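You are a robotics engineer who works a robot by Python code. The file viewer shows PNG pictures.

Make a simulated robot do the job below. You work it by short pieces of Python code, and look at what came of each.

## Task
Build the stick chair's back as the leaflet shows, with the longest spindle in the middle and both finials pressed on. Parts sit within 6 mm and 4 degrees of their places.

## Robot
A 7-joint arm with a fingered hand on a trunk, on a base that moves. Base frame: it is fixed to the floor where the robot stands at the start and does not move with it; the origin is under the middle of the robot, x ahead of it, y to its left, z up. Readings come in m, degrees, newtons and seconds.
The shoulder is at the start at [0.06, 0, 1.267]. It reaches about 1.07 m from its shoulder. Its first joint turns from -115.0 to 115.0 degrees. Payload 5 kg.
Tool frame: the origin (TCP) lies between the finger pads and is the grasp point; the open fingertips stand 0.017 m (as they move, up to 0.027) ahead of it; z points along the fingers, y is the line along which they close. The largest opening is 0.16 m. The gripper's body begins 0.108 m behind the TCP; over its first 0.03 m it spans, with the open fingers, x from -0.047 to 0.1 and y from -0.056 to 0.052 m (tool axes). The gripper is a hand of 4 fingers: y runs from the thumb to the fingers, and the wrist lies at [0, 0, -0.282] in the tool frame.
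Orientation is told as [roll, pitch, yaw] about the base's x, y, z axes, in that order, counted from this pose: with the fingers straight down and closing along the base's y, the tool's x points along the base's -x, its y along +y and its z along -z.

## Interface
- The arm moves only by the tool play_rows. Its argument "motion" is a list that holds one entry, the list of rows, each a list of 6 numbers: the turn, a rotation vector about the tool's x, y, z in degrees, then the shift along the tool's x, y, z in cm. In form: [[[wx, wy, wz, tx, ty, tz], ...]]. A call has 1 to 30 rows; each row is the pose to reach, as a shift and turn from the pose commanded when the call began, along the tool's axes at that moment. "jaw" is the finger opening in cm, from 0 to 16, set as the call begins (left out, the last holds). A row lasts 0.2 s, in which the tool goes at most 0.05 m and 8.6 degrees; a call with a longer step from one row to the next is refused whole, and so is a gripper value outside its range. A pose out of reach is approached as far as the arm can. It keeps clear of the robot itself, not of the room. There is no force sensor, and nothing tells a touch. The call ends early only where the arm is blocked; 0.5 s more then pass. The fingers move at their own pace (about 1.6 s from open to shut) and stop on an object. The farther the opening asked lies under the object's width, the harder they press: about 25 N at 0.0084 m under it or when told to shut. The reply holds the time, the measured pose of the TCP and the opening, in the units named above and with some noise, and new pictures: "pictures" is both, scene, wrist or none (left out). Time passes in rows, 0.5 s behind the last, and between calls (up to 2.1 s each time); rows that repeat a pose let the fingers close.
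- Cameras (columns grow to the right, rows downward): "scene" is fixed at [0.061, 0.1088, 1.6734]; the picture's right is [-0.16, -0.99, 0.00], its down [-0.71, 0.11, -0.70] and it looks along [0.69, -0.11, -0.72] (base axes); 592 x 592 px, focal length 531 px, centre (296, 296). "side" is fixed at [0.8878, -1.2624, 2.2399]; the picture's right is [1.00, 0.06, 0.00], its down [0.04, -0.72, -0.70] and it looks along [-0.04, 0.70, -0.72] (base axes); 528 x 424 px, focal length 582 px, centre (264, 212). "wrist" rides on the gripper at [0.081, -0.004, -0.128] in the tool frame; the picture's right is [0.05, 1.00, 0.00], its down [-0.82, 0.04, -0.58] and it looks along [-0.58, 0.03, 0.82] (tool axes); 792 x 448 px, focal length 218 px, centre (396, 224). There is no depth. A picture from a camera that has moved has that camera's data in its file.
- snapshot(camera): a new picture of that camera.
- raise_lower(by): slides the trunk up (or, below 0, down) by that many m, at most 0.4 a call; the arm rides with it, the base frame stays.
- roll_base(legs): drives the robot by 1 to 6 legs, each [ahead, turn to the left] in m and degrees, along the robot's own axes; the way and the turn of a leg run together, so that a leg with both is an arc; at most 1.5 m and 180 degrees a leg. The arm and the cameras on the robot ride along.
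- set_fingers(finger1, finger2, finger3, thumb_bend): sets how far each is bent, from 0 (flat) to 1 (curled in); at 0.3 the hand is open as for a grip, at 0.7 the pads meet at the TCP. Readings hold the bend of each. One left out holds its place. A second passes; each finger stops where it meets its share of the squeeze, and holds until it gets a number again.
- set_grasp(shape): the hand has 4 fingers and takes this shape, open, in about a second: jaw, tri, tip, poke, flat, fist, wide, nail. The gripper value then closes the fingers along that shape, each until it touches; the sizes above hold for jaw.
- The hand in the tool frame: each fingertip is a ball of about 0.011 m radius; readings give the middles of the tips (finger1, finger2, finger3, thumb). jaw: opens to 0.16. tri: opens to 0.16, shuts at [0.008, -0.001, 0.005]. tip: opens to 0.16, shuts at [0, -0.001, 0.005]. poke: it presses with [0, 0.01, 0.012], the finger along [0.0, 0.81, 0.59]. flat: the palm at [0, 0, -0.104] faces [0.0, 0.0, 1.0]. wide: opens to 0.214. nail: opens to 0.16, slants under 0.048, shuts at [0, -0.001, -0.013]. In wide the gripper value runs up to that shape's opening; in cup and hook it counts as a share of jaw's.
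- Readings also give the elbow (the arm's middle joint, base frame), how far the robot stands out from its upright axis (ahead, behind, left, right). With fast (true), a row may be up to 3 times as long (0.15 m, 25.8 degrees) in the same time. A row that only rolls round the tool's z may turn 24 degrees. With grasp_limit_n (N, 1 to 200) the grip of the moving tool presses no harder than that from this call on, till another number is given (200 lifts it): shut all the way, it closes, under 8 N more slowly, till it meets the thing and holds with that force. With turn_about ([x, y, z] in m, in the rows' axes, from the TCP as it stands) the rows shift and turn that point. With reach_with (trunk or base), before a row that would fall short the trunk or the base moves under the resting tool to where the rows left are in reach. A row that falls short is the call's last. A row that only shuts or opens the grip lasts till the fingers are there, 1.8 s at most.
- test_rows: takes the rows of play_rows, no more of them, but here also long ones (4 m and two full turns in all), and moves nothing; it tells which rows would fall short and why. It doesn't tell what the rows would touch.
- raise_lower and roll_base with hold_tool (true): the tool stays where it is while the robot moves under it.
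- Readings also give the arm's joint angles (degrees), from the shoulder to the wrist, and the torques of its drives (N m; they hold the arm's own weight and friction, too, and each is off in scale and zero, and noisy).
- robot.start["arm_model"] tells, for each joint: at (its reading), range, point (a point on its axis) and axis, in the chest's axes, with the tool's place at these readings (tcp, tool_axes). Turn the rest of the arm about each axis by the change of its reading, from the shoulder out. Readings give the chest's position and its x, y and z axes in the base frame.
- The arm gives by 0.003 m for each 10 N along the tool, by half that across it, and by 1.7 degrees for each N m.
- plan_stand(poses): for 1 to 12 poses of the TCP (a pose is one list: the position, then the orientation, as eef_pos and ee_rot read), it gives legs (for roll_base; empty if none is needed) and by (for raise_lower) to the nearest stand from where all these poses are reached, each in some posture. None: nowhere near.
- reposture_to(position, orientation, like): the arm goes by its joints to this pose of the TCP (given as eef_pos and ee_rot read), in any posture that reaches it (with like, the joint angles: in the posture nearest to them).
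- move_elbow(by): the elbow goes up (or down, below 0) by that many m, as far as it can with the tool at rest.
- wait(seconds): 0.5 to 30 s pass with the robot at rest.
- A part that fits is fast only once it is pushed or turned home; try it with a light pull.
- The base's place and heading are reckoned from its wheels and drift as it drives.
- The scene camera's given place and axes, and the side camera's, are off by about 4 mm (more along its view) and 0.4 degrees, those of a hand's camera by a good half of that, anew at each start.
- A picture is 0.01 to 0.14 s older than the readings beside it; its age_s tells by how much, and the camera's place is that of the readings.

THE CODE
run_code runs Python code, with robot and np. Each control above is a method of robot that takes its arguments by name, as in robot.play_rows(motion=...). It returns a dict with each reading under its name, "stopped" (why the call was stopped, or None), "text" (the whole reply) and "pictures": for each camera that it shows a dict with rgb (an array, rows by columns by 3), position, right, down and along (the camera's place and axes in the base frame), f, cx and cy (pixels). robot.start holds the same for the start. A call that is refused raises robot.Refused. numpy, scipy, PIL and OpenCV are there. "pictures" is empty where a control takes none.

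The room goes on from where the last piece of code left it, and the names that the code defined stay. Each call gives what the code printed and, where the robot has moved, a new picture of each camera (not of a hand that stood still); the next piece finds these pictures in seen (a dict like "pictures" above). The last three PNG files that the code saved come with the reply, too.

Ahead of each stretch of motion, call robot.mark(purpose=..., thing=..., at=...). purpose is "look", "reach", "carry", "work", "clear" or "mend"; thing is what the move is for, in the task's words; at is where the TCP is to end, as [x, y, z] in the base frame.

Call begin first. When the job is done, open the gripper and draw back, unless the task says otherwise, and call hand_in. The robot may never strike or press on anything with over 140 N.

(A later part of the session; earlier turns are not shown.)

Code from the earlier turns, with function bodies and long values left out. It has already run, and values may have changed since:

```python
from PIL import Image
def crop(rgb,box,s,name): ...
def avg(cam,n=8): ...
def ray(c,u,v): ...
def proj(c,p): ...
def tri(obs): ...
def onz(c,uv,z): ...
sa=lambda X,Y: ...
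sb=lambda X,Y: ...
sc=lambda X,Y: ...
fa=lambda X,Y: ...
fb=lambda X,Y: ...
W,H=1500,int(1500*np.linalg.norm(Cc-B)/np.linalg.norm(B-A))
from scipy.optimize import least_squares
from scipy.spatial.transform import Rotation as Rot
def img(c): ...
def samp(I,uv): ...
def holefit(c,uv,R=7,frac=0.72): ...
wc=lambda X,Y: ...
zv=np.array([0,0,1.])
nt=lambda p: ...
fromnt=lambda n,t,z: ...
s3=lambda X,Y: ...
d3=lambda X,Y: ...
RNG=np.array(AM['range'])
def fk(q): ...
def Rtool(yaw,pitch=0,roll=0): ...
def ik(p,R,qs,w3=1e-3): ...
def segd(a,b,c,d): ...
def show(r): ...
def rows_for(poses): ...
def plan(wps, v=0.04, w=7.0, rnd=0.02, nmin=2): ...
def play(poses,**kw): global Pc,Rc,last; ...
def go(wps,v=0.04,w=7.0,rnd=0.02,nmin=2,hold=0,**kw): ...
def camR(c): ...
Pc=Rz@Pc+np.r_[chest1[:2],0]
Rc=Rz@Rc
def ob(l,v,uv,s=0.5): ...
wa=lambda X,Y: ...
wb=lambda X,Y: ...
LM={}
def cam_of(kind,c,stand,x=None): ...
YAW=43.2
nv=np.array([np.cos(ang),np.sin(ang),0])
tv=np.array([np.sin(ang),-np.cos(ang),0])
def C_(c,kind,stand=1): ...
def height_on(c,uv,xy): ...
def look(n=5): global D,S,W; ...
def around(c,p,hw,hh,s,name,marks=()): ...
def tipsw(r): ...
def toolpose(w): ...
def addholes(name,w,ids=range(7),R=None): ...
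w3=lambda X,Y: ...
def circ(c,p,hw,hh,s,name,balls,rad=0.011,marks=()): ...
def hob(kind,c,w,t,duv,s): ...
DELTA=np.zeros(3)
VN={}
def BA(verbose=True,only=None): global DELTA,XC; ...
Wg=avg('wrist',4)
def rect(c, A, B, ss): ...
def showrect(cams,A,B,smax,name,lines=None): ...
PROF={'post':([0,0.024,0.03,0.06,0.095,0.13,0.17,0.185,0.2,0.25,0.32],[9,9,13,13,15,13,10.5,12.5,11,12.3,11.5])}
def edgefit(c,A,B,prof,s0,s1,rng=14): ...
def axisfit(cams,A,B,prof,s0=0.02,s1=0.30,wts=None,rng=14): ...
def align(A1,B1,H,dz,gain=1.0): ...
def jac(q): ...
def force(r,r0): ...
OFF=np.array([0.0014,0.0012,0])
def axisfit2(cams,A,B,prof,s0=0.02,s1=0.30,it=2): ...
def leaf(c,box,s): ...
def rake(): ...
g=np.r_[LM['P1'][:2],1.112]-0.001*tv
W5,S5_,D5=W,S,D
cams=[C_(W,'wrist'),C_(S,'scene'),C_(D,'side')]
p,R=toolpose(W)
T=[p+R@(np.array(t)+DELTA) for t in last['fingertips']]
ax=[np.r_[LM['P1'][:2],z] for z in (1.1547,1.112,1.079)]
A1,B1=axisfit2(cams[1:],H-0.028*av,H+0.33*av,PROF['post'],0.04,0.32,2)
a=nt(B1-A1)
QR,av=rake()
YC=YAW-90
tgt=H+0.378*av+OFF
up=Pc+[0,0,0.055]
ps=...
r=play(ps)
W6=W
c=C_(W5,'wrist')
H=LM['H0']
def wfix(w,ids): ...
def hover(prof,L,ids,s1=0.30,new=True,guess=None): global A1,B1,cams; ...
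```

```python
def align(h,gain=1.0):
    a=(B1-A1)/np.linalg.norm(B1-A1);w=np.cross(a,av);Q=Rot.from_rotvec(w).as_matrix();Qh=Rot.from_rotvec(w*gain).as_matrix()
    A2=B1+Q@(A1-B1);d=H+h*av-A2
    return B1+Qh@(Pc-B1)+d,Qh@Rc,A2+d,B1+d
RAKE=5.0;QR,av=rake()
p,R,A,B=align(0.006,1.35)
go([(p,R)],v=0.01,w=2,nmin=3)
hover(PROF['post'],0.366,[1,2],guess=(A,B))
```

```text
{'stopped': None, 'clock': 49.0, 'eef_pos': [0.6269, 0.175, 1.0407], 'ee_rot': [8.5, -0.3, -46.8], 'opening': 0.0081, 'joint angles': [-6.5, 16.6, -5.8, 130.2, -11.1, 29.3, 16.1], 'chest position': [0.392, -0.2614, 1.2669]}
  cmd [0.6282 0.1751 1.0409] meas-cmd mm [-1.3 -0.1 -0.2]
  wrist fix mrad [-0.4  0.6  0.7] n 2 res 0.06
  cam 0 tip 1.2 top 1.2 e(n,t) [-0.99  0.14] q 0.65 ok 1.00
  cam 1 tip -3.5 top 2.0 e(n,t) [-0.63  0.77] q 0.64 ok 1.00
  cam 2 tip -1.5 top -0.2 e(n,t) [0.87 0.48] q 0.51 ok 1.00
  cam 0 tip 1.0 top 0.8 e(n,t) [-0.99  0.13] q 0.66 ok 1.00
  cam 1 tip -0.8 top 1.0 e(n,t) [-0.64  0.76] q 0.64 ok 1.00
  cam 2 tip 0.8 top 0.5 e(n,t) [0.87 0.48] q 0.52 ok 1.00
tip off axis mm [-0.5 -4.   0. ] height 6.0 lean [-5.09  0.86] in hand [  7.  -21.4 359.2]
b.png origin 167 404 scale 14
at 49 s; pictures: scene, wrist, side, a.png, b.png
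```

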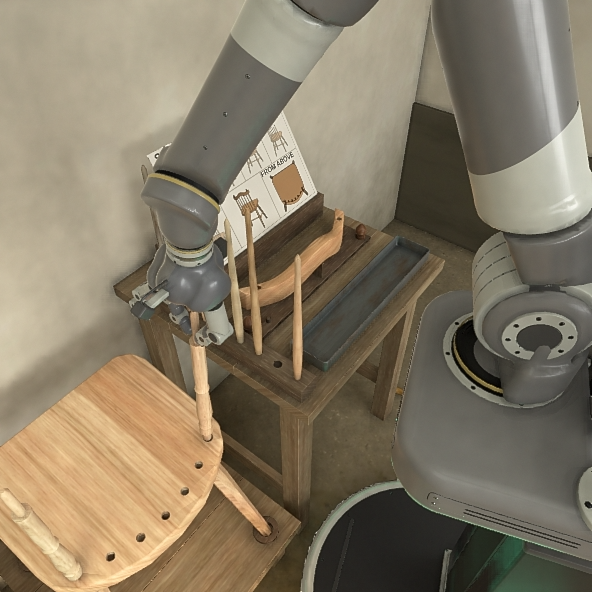

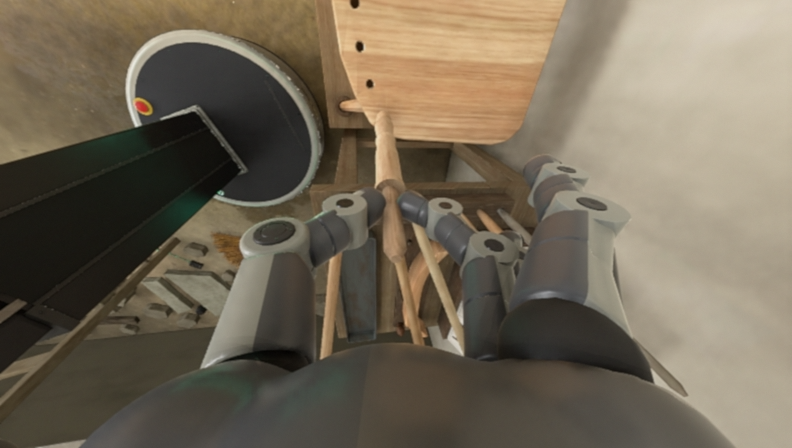

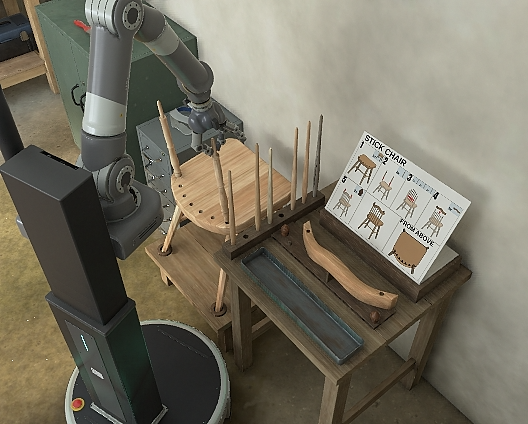

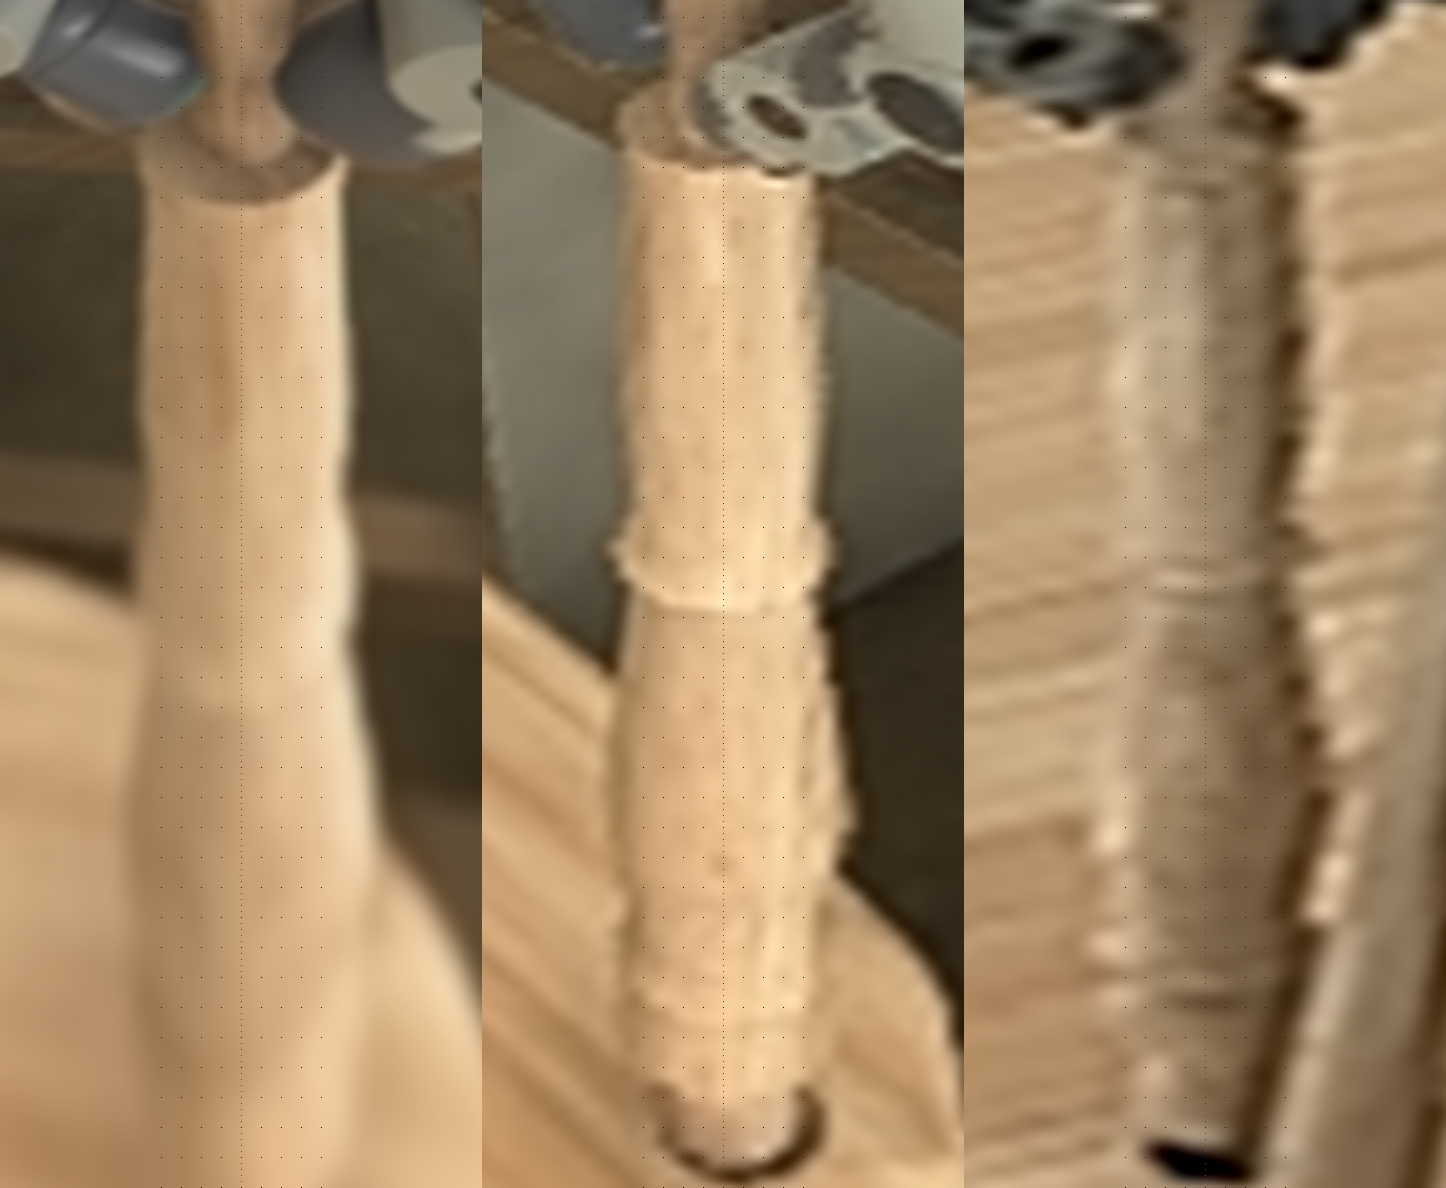

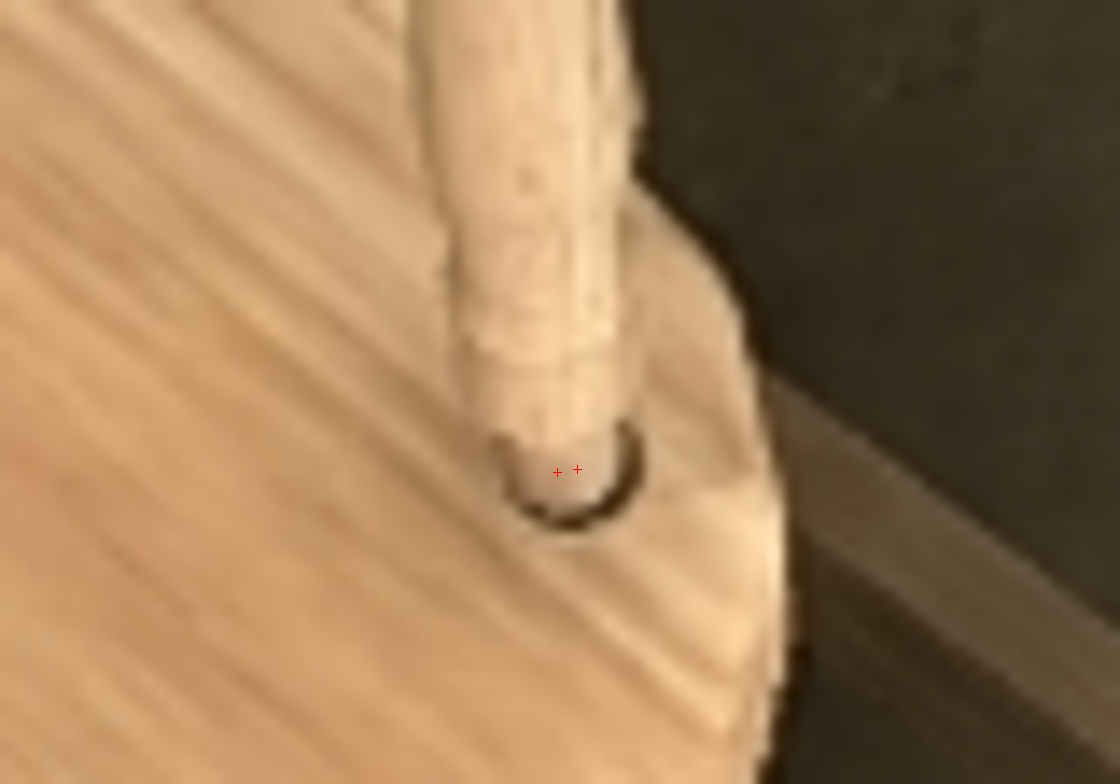

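```python
r0=last
Q=Rot.from_rotvec(np.radians(0.35)*nv*np.sign((np.cross(nv,-zv))@tv)).as_matrix()
R=Q@Rc;p=Pc+0.0003*nv+0.0008*tv
ps=[(p,R),(p-0.002*av,R)]+[(p-z*av,R) for z in (0.006,0.012,0.018,0.024,0.029,0.032)]
r=play(ps);print(force(r,r0),r['fingertips'])
look();cams=[wfix(W,[1,2]),C_(S,'scene'),C_(D,'side')]
showrect(cams,H-0.028*av,H+0.33*av,0.43,'a.png')
```

```text
{'stopped': None, 'clock': 51.1, 'eef_pos': [0.6313, 0.1746, 1.0092], 'ee_rot': [8.9, -0.6, -46.9], 'opening': 0.0, 'joint angles': [-6.8, 21.1, -6.1, 130.5, -10.2, 23.6, 18.4], 'chest position': [0.3921, -0.2616, 1.2669]}
  cmd [0.631  0.1766 1.009 ] meas-cmd mm [ 0.3 -2.   0.2]
(array([ 2.5, -0.7, -3.2]), array([ 0.2, -0.1,  0.1,  0.2,  0.1, -0.4, -0. ])) [[0.0299, 0.1212, -0.0123], [0.001, 0.0073, 0.0069], [-0.0296, 0.1209, -0.0124], [-0.0004, -0.0099, 0.0035]]
  wrist fix mrad [-1.4  5.1  1. ] n 2 res 0.72
at 51 s; pictures: scene, wrist, side, a.png
```

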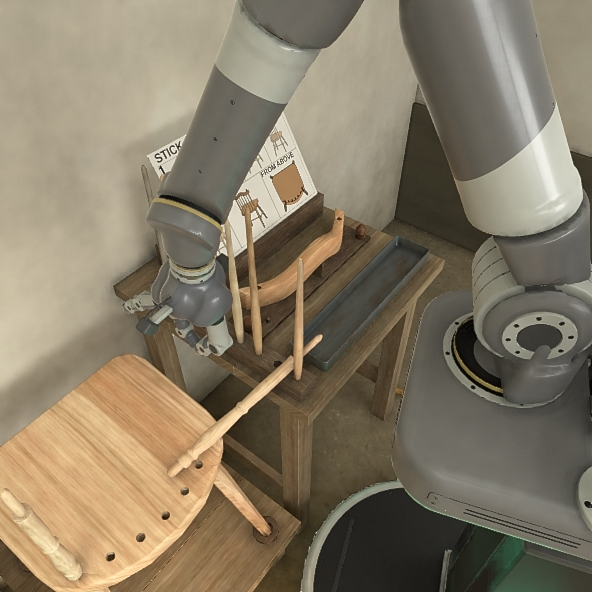

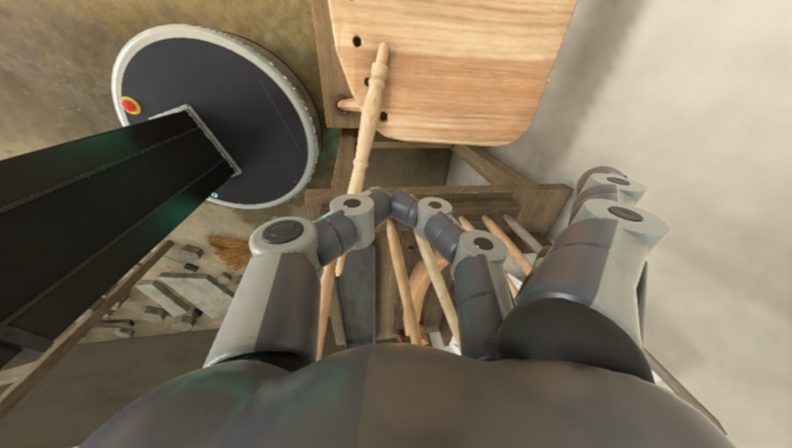

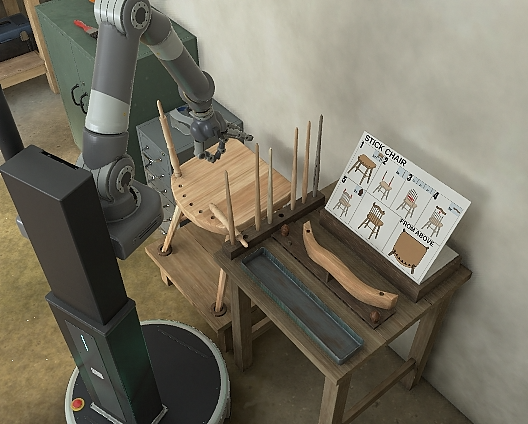

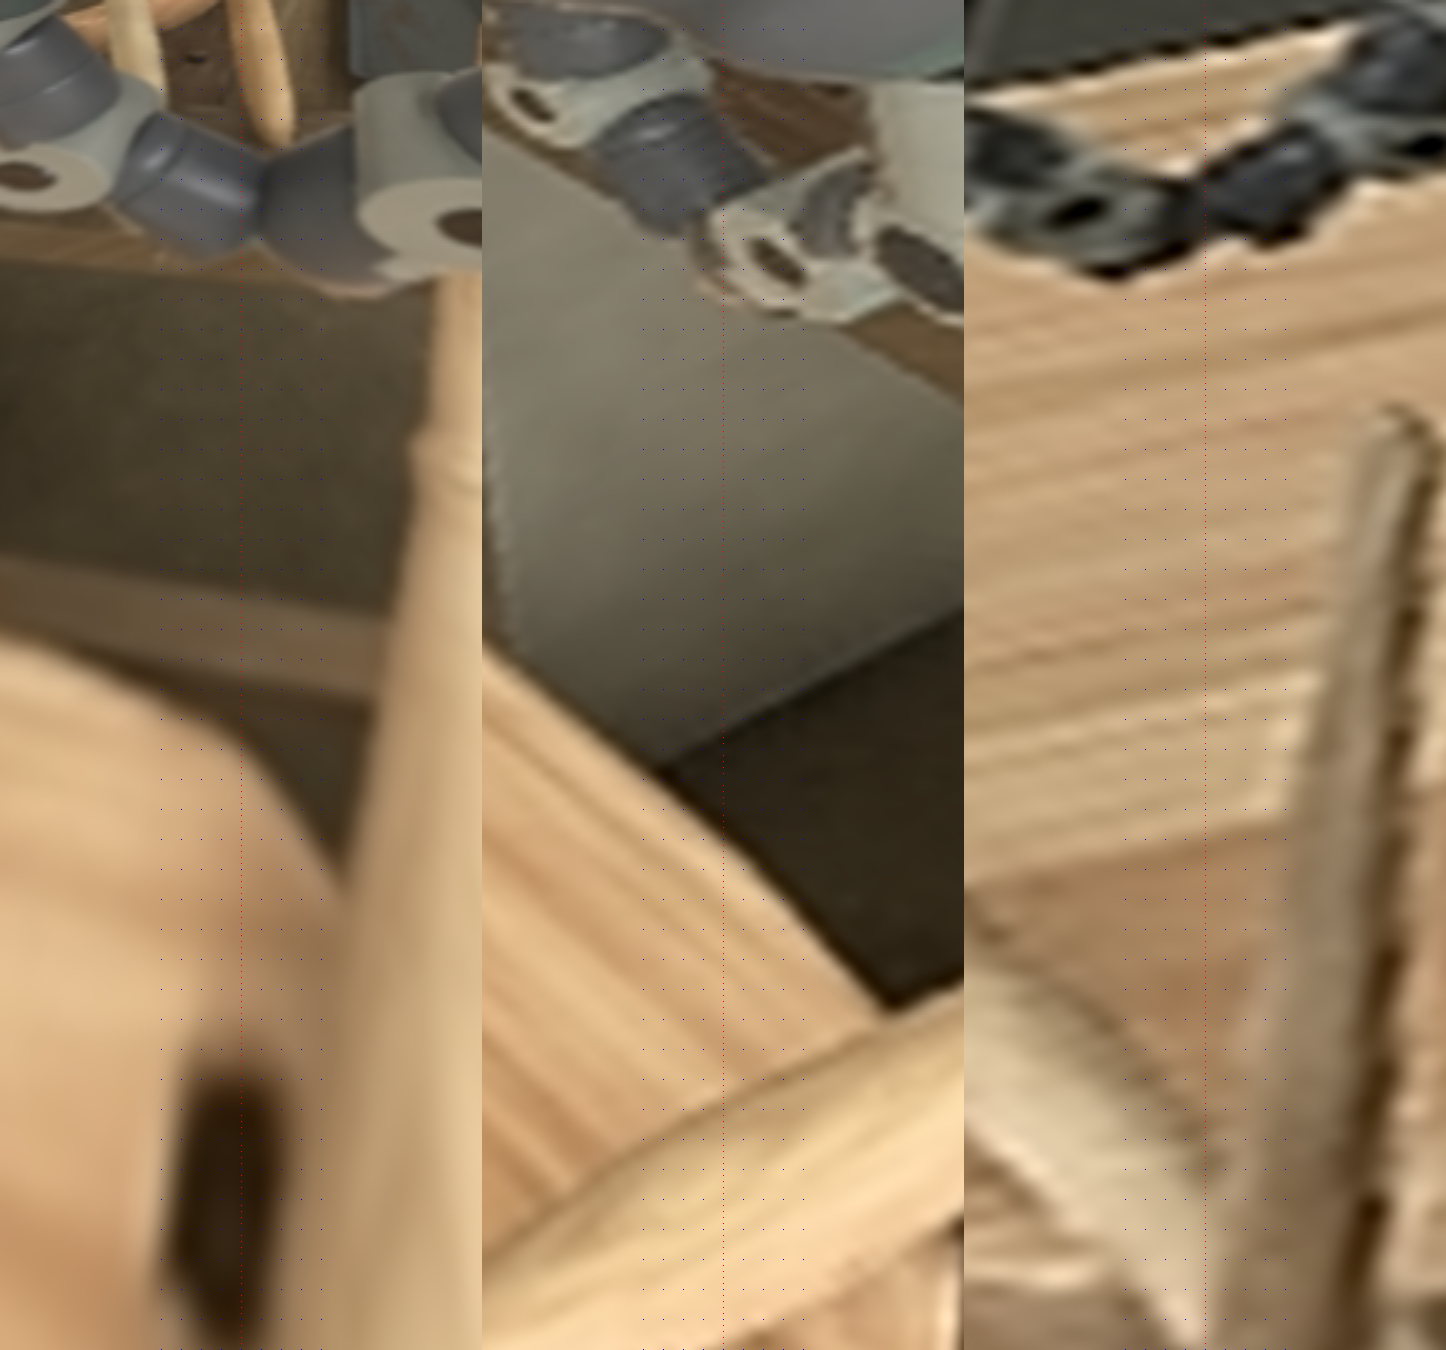

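```python
Sa=S;look(8);W7,S7,D7=W,S,D
print('change',np.abs(img(Sa)-img(S))[320:490,150:340].max())
crop(S['rgb'],(150,240,350,490),6,'a.png');crop(D['rgb'],(185,160,275,265),12,'b.png');crop(W['rgb'],(290,20,460,360),4,'c.png')
```

```text
change 2.1500015
at 51 s; pictures: a.png, b.png, c.png
```

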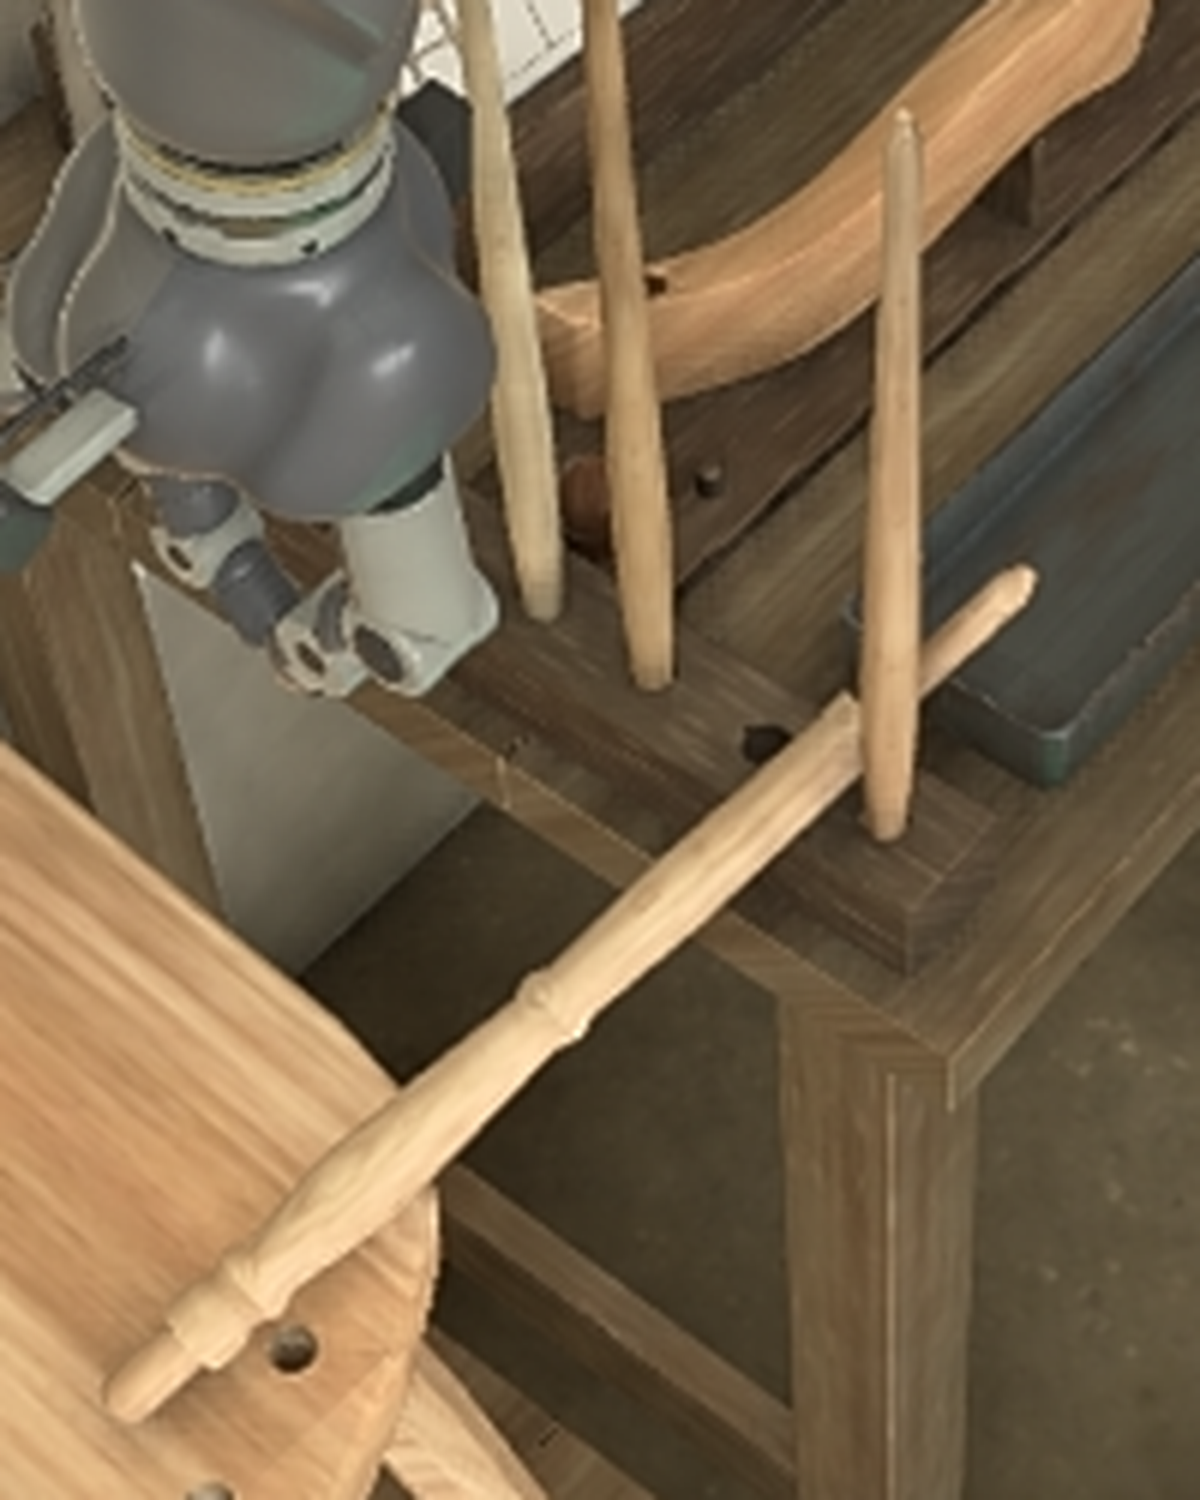

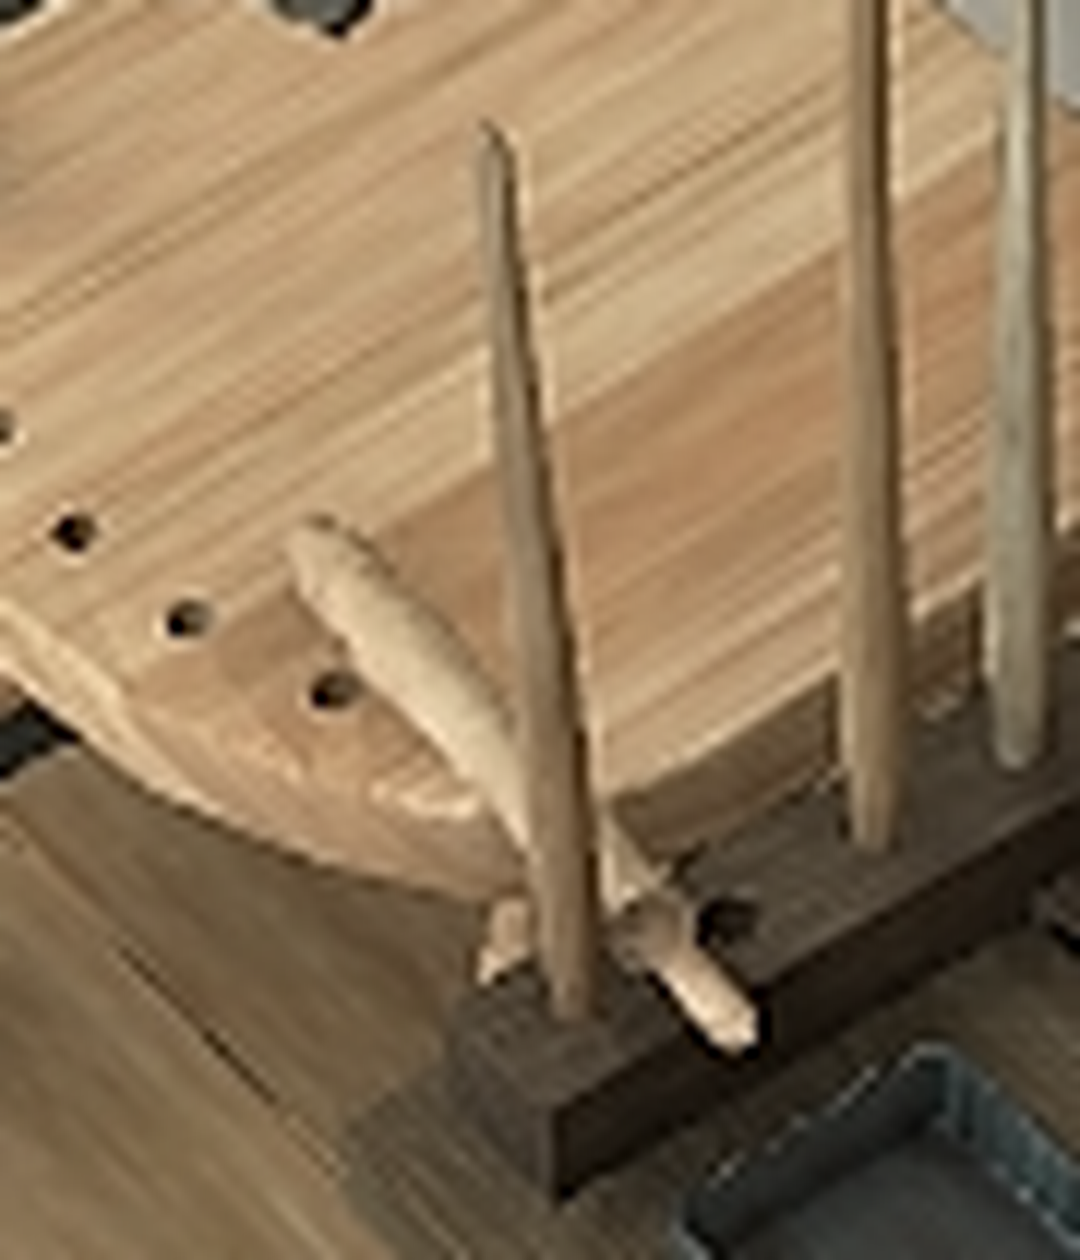

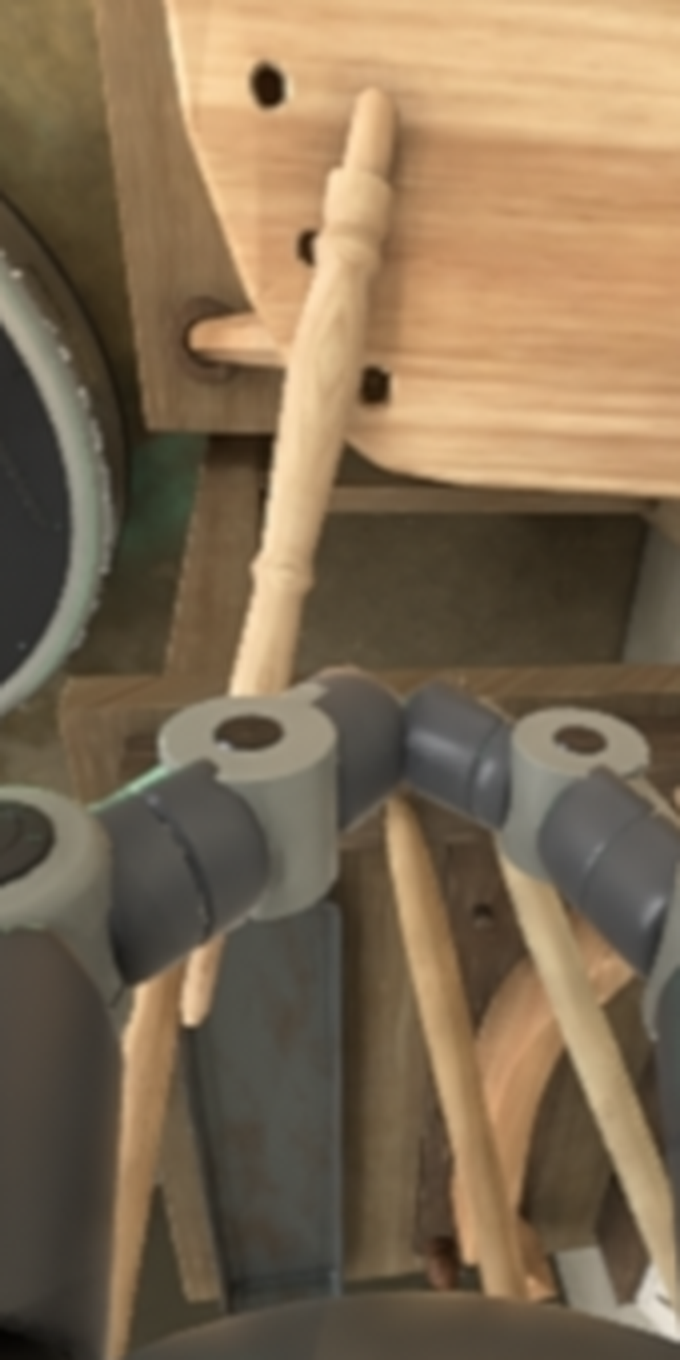

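```python
cams=[C_(W7,'wrist'),C_(S7,'scene'),C_(D7,'side')]
PB,e1=tri([(cams[1],(150+118/6,240+1402/6)),(cams[2],(185+315/12,160+535/12)),(cams[0],(290+374/4,20+98/4))])
PTp,e2=tri([(cams[1],(150+1027/6,240+577/6)),(cams[2],(185+740/12,160+1035/12)),(cams[0],(290+193/4,20+1017/4))])
u=(PTp-PB)/np.linalg.norm(PTp-PB);print(nt(PB),e1,nt(PTp),e2,np.linalg.norm(PTp-PB),nt(u))
showrect(cams,PB,PTp,0.43,'a.png')
# how the last pinch sat
p,R=toolpose(W5);print('P1 in hand at the last grip',R.T@(LM['P1']-p)-DELTA);p,R=toolpose(Wg);print('P2',R.T@(LM['P2']-p)-DELTA)
CH=np.array([0.392,-0.2615,1.267]);RB=np.array(last['chest axes']).T
def ikw(p,R,q,w=0.02):
    pl=RB.T@(p-CH);Rl=RB.T@R
    def f(x):
        pp,RR,_=fk(x);return np.r_[pp-pl,0.3*Rot.from_matrix(RR@Rl.T).as_rotvec(),w*0.05*np.radians(x-q),0.0003*np.radians(x[2])]
    r=least_squares(f,np.clip(q,RNG[:,0]+.1,RNG[:,1]-.1),bounds=(RNG[:,0],RNG[:,1]));return r.x,np.linalg.norm(r.fun[:6])
def frame(x,z):
    x=x/np.linalg.norm(x);z=z-x*(z@x);z/=np.linalg.norm(z);return np.array([x,np.cross(z,x),z]).T
G=PB+0.2*u;print('grasp',nt(G))
for sg in (1,-1):
  for psi in (0,30):
    Rg=frame(sg*u,-zv);Ru=frame(sg*av,np.array([np.cos(np.radians(psi)),np.sin(np.radians(psi)),0]))
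    q=np.array(last['joint angles']);print('sg',sg,'psi',psi)
    mid=Rtool(YAW) if sg==1 else Rg
    ps=plan([(Pc+[0,0,-0.05],mid),(G+[0,0,0.1],Rg),(G,Rg),(G+[0,0,0.1],Rg),(LM['H0']+0.23*av,Ru)],w=8,rnd=0)
    for i,(p,R) in enumerate(ps):
        q,e=ikw(p,R,q)
        if i%5==0 or i==len(ps)-1: print('  ',i,q.round(),round(e,3),nt(RB@fk(q)[2][3]+CH).round(2))
```

```text
[0.6079 0.1984 0.6814] [0.000501207198393355, 0.002986106413198205, 0.0034144479158992203] [0.5078 0.5579 0.8379] [0.000237092896430419, 0.00028241502260603423, 0.0002533615945620483] 0.4047091037050903 [-0.2473  0.8885  0.3865]
P1 in hand at the last grip [-0.0014 -0.0022 -0.0463]
P2 [-0.0003 -0.0009 -0.0437]
grasp [0.5584 0.3761 0.7587]
sg 1 psi 0
   0 [ -5.  21.  -5. 130. -10.  24.  16.] 0.0 [0.33 0.37 1.61]
   5 [  9.  25.   8. 128. -16.  25. -19.] 0.0 [0.36 0.4  1.6 ]
   10 [ 16.  31.  17. 124. -26.  30. -54.] 0.0 [0.39 0.42 1.58]
   15 [ 16.  40.  17. 119. -40.  40. -86.] 0.0 [0.44 0.41 1.54]
   20 [   9.   49.   12.  116.  -55.   45. -110.] 0.0 [0.47 0.37 1.49]
   25 [   6.   54.    9.  114.  -58.   41. -111.] 0.0 [0.49 0.35 1.46]
   30 [ -22.   58.   -1.  112.  -74.   62. -104.] 0.0 [0.43 0.21 1.44]
   35 [ -46.   76.  -11.  105.  -89.   85. -110.] 0.0 [0.33 0.09 1.32]
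   38 [ -53.   85.  -15.  102.  -94.   92. -114.] 0.0 [0.29 0.07 1.26]
sg 1 psi 30
   0 [ -5.  21.  -5. 130. -10.  24.  16.] 0.0 [0.33 0.37 1.61]
   5 [  9.  25.   8. 128. -16.  25. -19.] 0.0 [0.36 0.4  1.6 ]
   10 [ 16.  31.  16. 124. -26.  30. -53.] 0.0 [0.39 0.42 1.58]
   15 [ 16.  40.  17. 119. -39.  39. -85.] 0.0 [0.44 0.41 1.54]
   20 [   9.   48.   12.  116.  -55.   44. -109.] 0.0 [0.47 0.38 1.49]
   25 [   5.   56.    8.  113.  -59.   41. -110.] 0.0 [0.49 0.35 1.45]
   30 [-21.  54.  -2. 120. -80.  50. -94.] 0.0 [0.42 0.22 1.46]
   35 [ -47.   70.  -12.  121. -102.   69.  -84.] 0.0 [0.32 0.1  1.36]
   40 [ -65.   92.  -19.  119. -114.   85.  -84.] 0.0 [0.21 0.06 1.22]
   41 [ -66.   93.  -20.  119. -115.   86.  -84.] 0.0 [0.21 0.06 1.21]
sg -1 psi 0
   0 [ -9.  22.  -7. 129. -12.  25.  21.] 0.0 [0.33 0.36 1.61]
   5 [-19.  44. -15. 114. -22.  45.  39.] 0.0 [0.4  0.26 1.52]
   10 [-15.  61. -14. 111. -20.  28.  46.] 0.0 [0.46 0.25 1.42]
   15 [-40.  60. -25. 113. -36.  41.  57.] 0.0 [0.36 0.14 1.43]
   20 [-63.  80. -31. 106. -54.  60.  63.] 0.0 [0.23 0.06 1.3 ]
   24 [-72.  93. -32. 102. -64.  71.  62.] 0.0 [0.17 0.05 1.21]
sg -1 psi 30
   0 [ -9.  22.  -7. 129. -12.  25.  21.] 0.0 [0.33 0.36 1.61]
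   5 [-19.  44. -15. 113. -22.  46.  39.] 0.0 [0.4  0.26 1.52]
   10 [-15.  62. -13. 111. -19.  28.  46.] 0.0 [0.47 0.25 1.42]
   15 [-41.  57. -28. 119. -33.  30.  59.] 0.0 [0.35 0.15 1.45]
   20 [-75.  81. -40. 121. -46.  29.  79.] 0.0 [0.16 0.05 1.3 ]
   25 [-101.  109.  -38.  119.  -57.   35.   92.] 0.0 [0.01 0.12 1.11]
   27 [-105.  114.  -36.  119.  -60.   37.   94.] 0.0 [-0.01  0.15  1.08]
at 51 s; pictures: a.png
```

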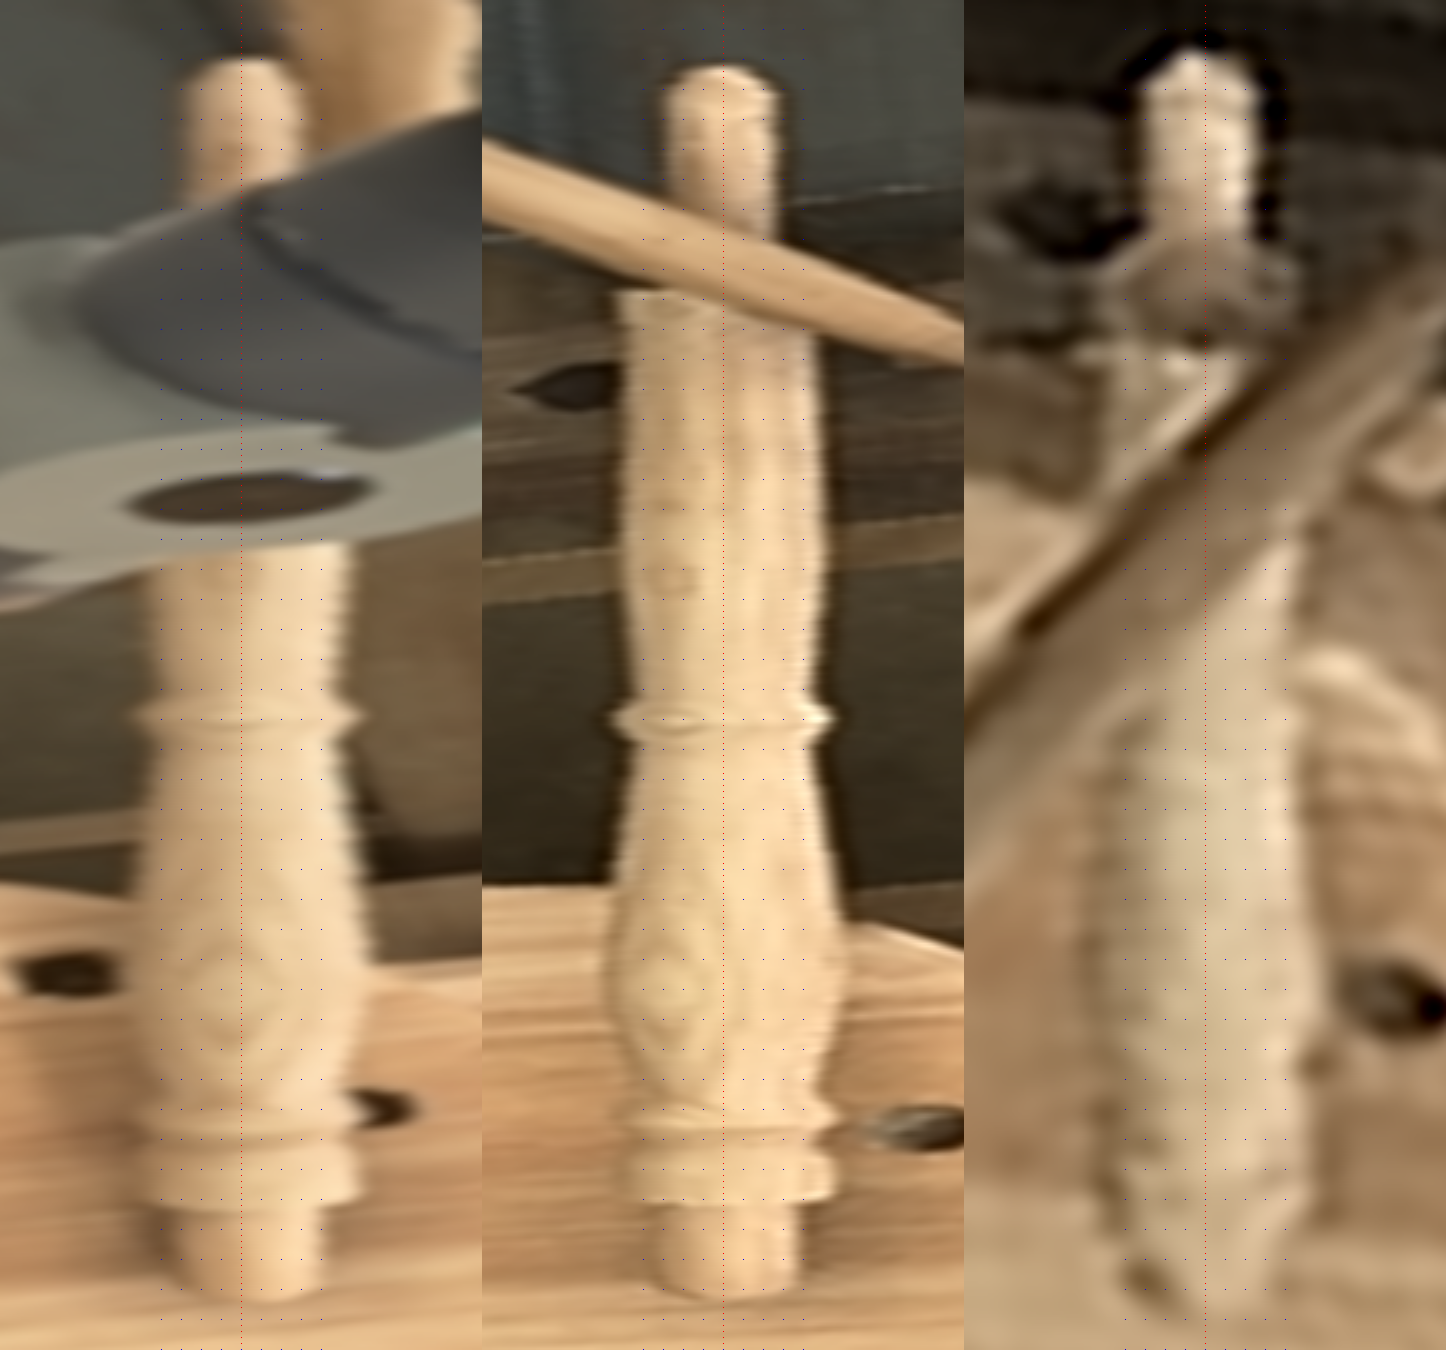

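```python
PB=PB-0.0023*u+0.0005*np.cross(u,zv)*0   # true foot
SG=0.147;G=PB+SG*u;Rg=frame(u,-zv);Gt=G-0.005*Rg[:,2]+0.001*Rg[:,1]
S6n,_=tri([(cams[1],(150+903/6,240+112/6)),(cams[2],(185+490/12,160+122/12))]);print('S6 top now',nt(S6n),nt(LM['S6']))
def obstacles():
    O={k:(np.r_[LM[k][:2],0.776],LM[k],0.010) for k in RACK}
    if 'S6' in O:O['S6']=(O['S6'][0],S6n,0.010)
    a58=Rot.from_rotvec(np.radians(5.8)*tv).apply(zv)
    for k,(L,r_) in PLACED.items():O[k]=(LM[k],LM[k]+L*a58,r_)
    return O
RACK=['S6','S5','S4','S3','S2','G'];PLACED={'H6':(0.381,0.013)}
HANDC=[((-0.02,-0.025,-0.13),(0.02,-0.025,-0.13),0.033),((-0.02,0.025,-0.13),(0.02,0.025,-0.13),0.033),((0,0,-0.17),(0,0,-0.28),0.045),((0.05,0,-0.14),(0.088,0,-0.135),0.02),
       ((0,-0.05,-0.1),(0,-0.065,-0.04),0.016),((0,-0.065,-0.04),(0,-0.03,0.005),0.014)]+[((x,0.05,-0.1),(x,0.06,-0.04),0.014) for x in(-.03,0,.03)]+[((x,0.06,-0.04),(x,0.03,0.005),0.012) for x in(-.03,0,.03)]
def check(ps,held=None,q=None,hand=HANDC):
    q=np.array(last['joint angles']) if q is None else q;O=obstacles();best={};zmin=9
    for i,(p,R) in enumerate(ps):
        q,e=ikw(p,R,q);pts=fk(q)[2]@RB.T+CH
        if e>0.002:print('unreach',i,e)
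        parts={'hand':[(p+R@np.array(a),p+R@np.array(b),r_) for a,b,r_ in hand],'arm':[(pts[3],pts[5],0.062),(pts[1],pts[3],0.065)]}
        if held is not None: parts['held']=[(p+R@held[0],p+R@held[1],held[2])];zmin=min(zmin,(p+R@held[0])[2])
        for pn,cs2 in parts.items():
            for on,(a,b,r_) in O.items():
                d=min(segd(x,y,a,b)-rr-r_ for x,y,rr in cs2)
                if d<best.get((pn,on),(0.05,))[0]:best[(pn,on)]=(round(d,3),i)
    print('n',len(ps),'q',q.round(),'zmin',round(zmin,3),best);return q
ps_in=plan([(fromnt(0.585,0.29,0.93),Rtool(YAW)),(Gt-0.075*Rg[:,2],Rg),(Gt,Rg)],v=0.03,w=8,rnd=0.012)
q=check(ps_in);print(robot.test_rows(motion=[rows_for(ps_in)])['text'])
held=(np.array([-SG,-0.001,0.005]),np.array([0.411-SG,-0.001,0.005]),0.013)
def byfoot(f,R): return (f-R@held[0],R)
def dirv(az,el): az,el=np.radians([az,el]);return np.array([np.cos(az)*np.cos(el),np.sin(az)*np.cos(el),np.sin(el)])
H=LM['H0'];Ru=frame(av,dirv(5,0))
wp=[(Gt+0.015*nv+0.03*zv,Rg),byfoot(fromnt(0.615,0.2,0.72),frame(dirv(-55,50),-zv)),byfoot(fromnt(0.615,0.27,0.71),frame(dirv(-50,78),dirv(-15,-12))),byfoot(H+0.015*av,Ru)]
_P,_R=Pc,Rc;Pc,Rc=Gt,Rg;ps_out=plan(wp,v=0.025,w=6,rnd=0.008);Pc,Rc=_P,_R
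check(ps_out[3:],held,q)
```

```text
S6 top now [0.5015 0.4778 1.109 ] [0.5109 0.4825 1.1104]
n 25 q [   1.   68.    9.  101.  -58.   42. -107.] zmin 9 {}
every row is in reach
fingertips at the last pose, as now bent (base frame): [[0.542, 0.077, 0.765], [0.633, 0.148, 0.737], [0.516, 0.126, 0.742], [0.648, 0.157, 0.739]]
n 17 q [ -53.   95.  -13.   94.  -98.   94. -111.] zmin 0.686 {('held', 'S6'): (np.float64(0.022), 0), ('held', 'S5'): (np.float64(0.018), 3), ('arm', 'H6'): (np.float64(0.002), 6), ('hand', 'H6'): (np.float64(0.02), 6)}
at 51 s; pictures: scene, wrist, side
```

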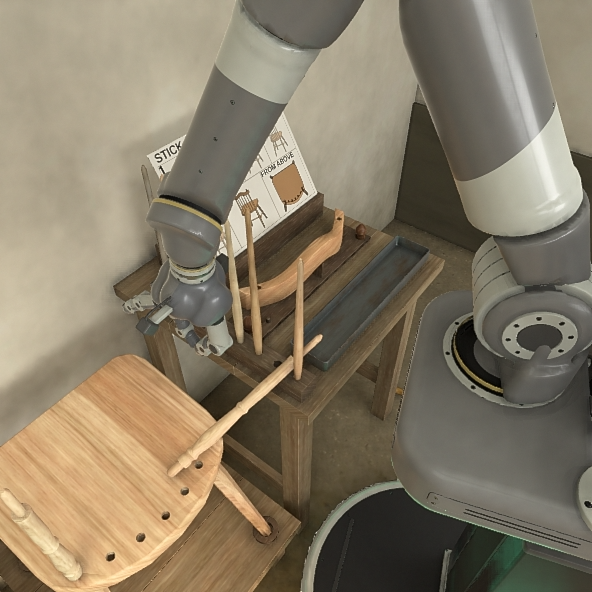

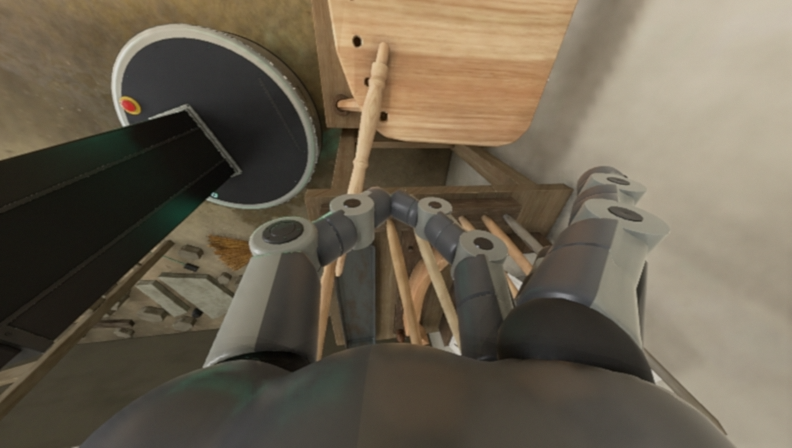

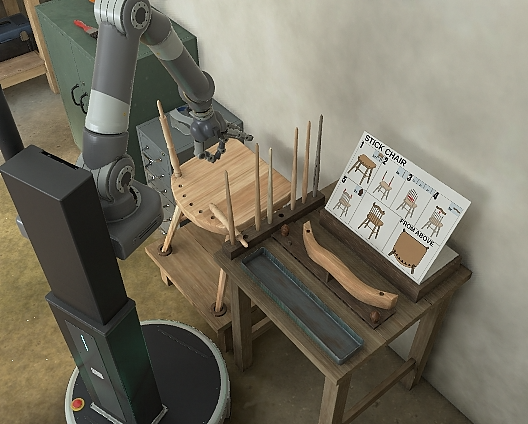

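```python
robot.mark(purpose='mend',thing='second post',at=list(Gt))
r=robot.set_grasp(shape='jaw');last=r
r=play(ps_in,jaw=5.5,grasp_limit_n=200);print(r['fingertips'])
look();W8=W;cams=[C_(W,'wrist'),C_(S,'scene'),C_(D,'side')]
p,R=toolpose(W);T=[p+R@(np.array(t)+DELTA) for t in last['fingertips']]
print('foot in hand',R.T@(PB-p)-DELTA,'G',R.T@(G-p)-DELTA)
ax=[PB+s*u for s in (0,0.033,SG,0.193,0.335)]
circ(cams[0],p,130,140,4,'a.png',T,marks=ax);circ(cams[1],p,70,70,7,'b.png',T,marks=ax);circ(cams[2],p,40,40,12,'c.png',T,marks=ax)
```

```text
{'stopped': None, 'clock': 57.5, 'eef_pos': [0.6372, 0.1547, 0.7428], 'ee_rot': [0.1, 22.6, 117.9], 'opening': 0.0551, 'joint angles': [5.2, 68.7, 14.3, 101.4, -66.5, 45.9, -104.2], 'chest position': [0.3919, -0.2617, 1.2665]}
  cmd [0.6391 0.1546 0.742 ] meas-cmd mm [-1.9  0.1  0.8]
[[0.0301, 0.0383, 0.0064], [0.0005, 0.0378, 0.0062], [-0.0299, 0.0382, 0.0056], [-0.0005, -0.0416, 0.0039]]
foot in hand [-0.1464 -0.0041  0.0045] G [ 0.0006 -0.0035  0.0042]
None origin 265 68 scale 4
None origin 155 354 scale 7
None origin 180 177 scale 12
at 57 s; pictures: scene, wrist, side, a.png, b.png, c.png
```

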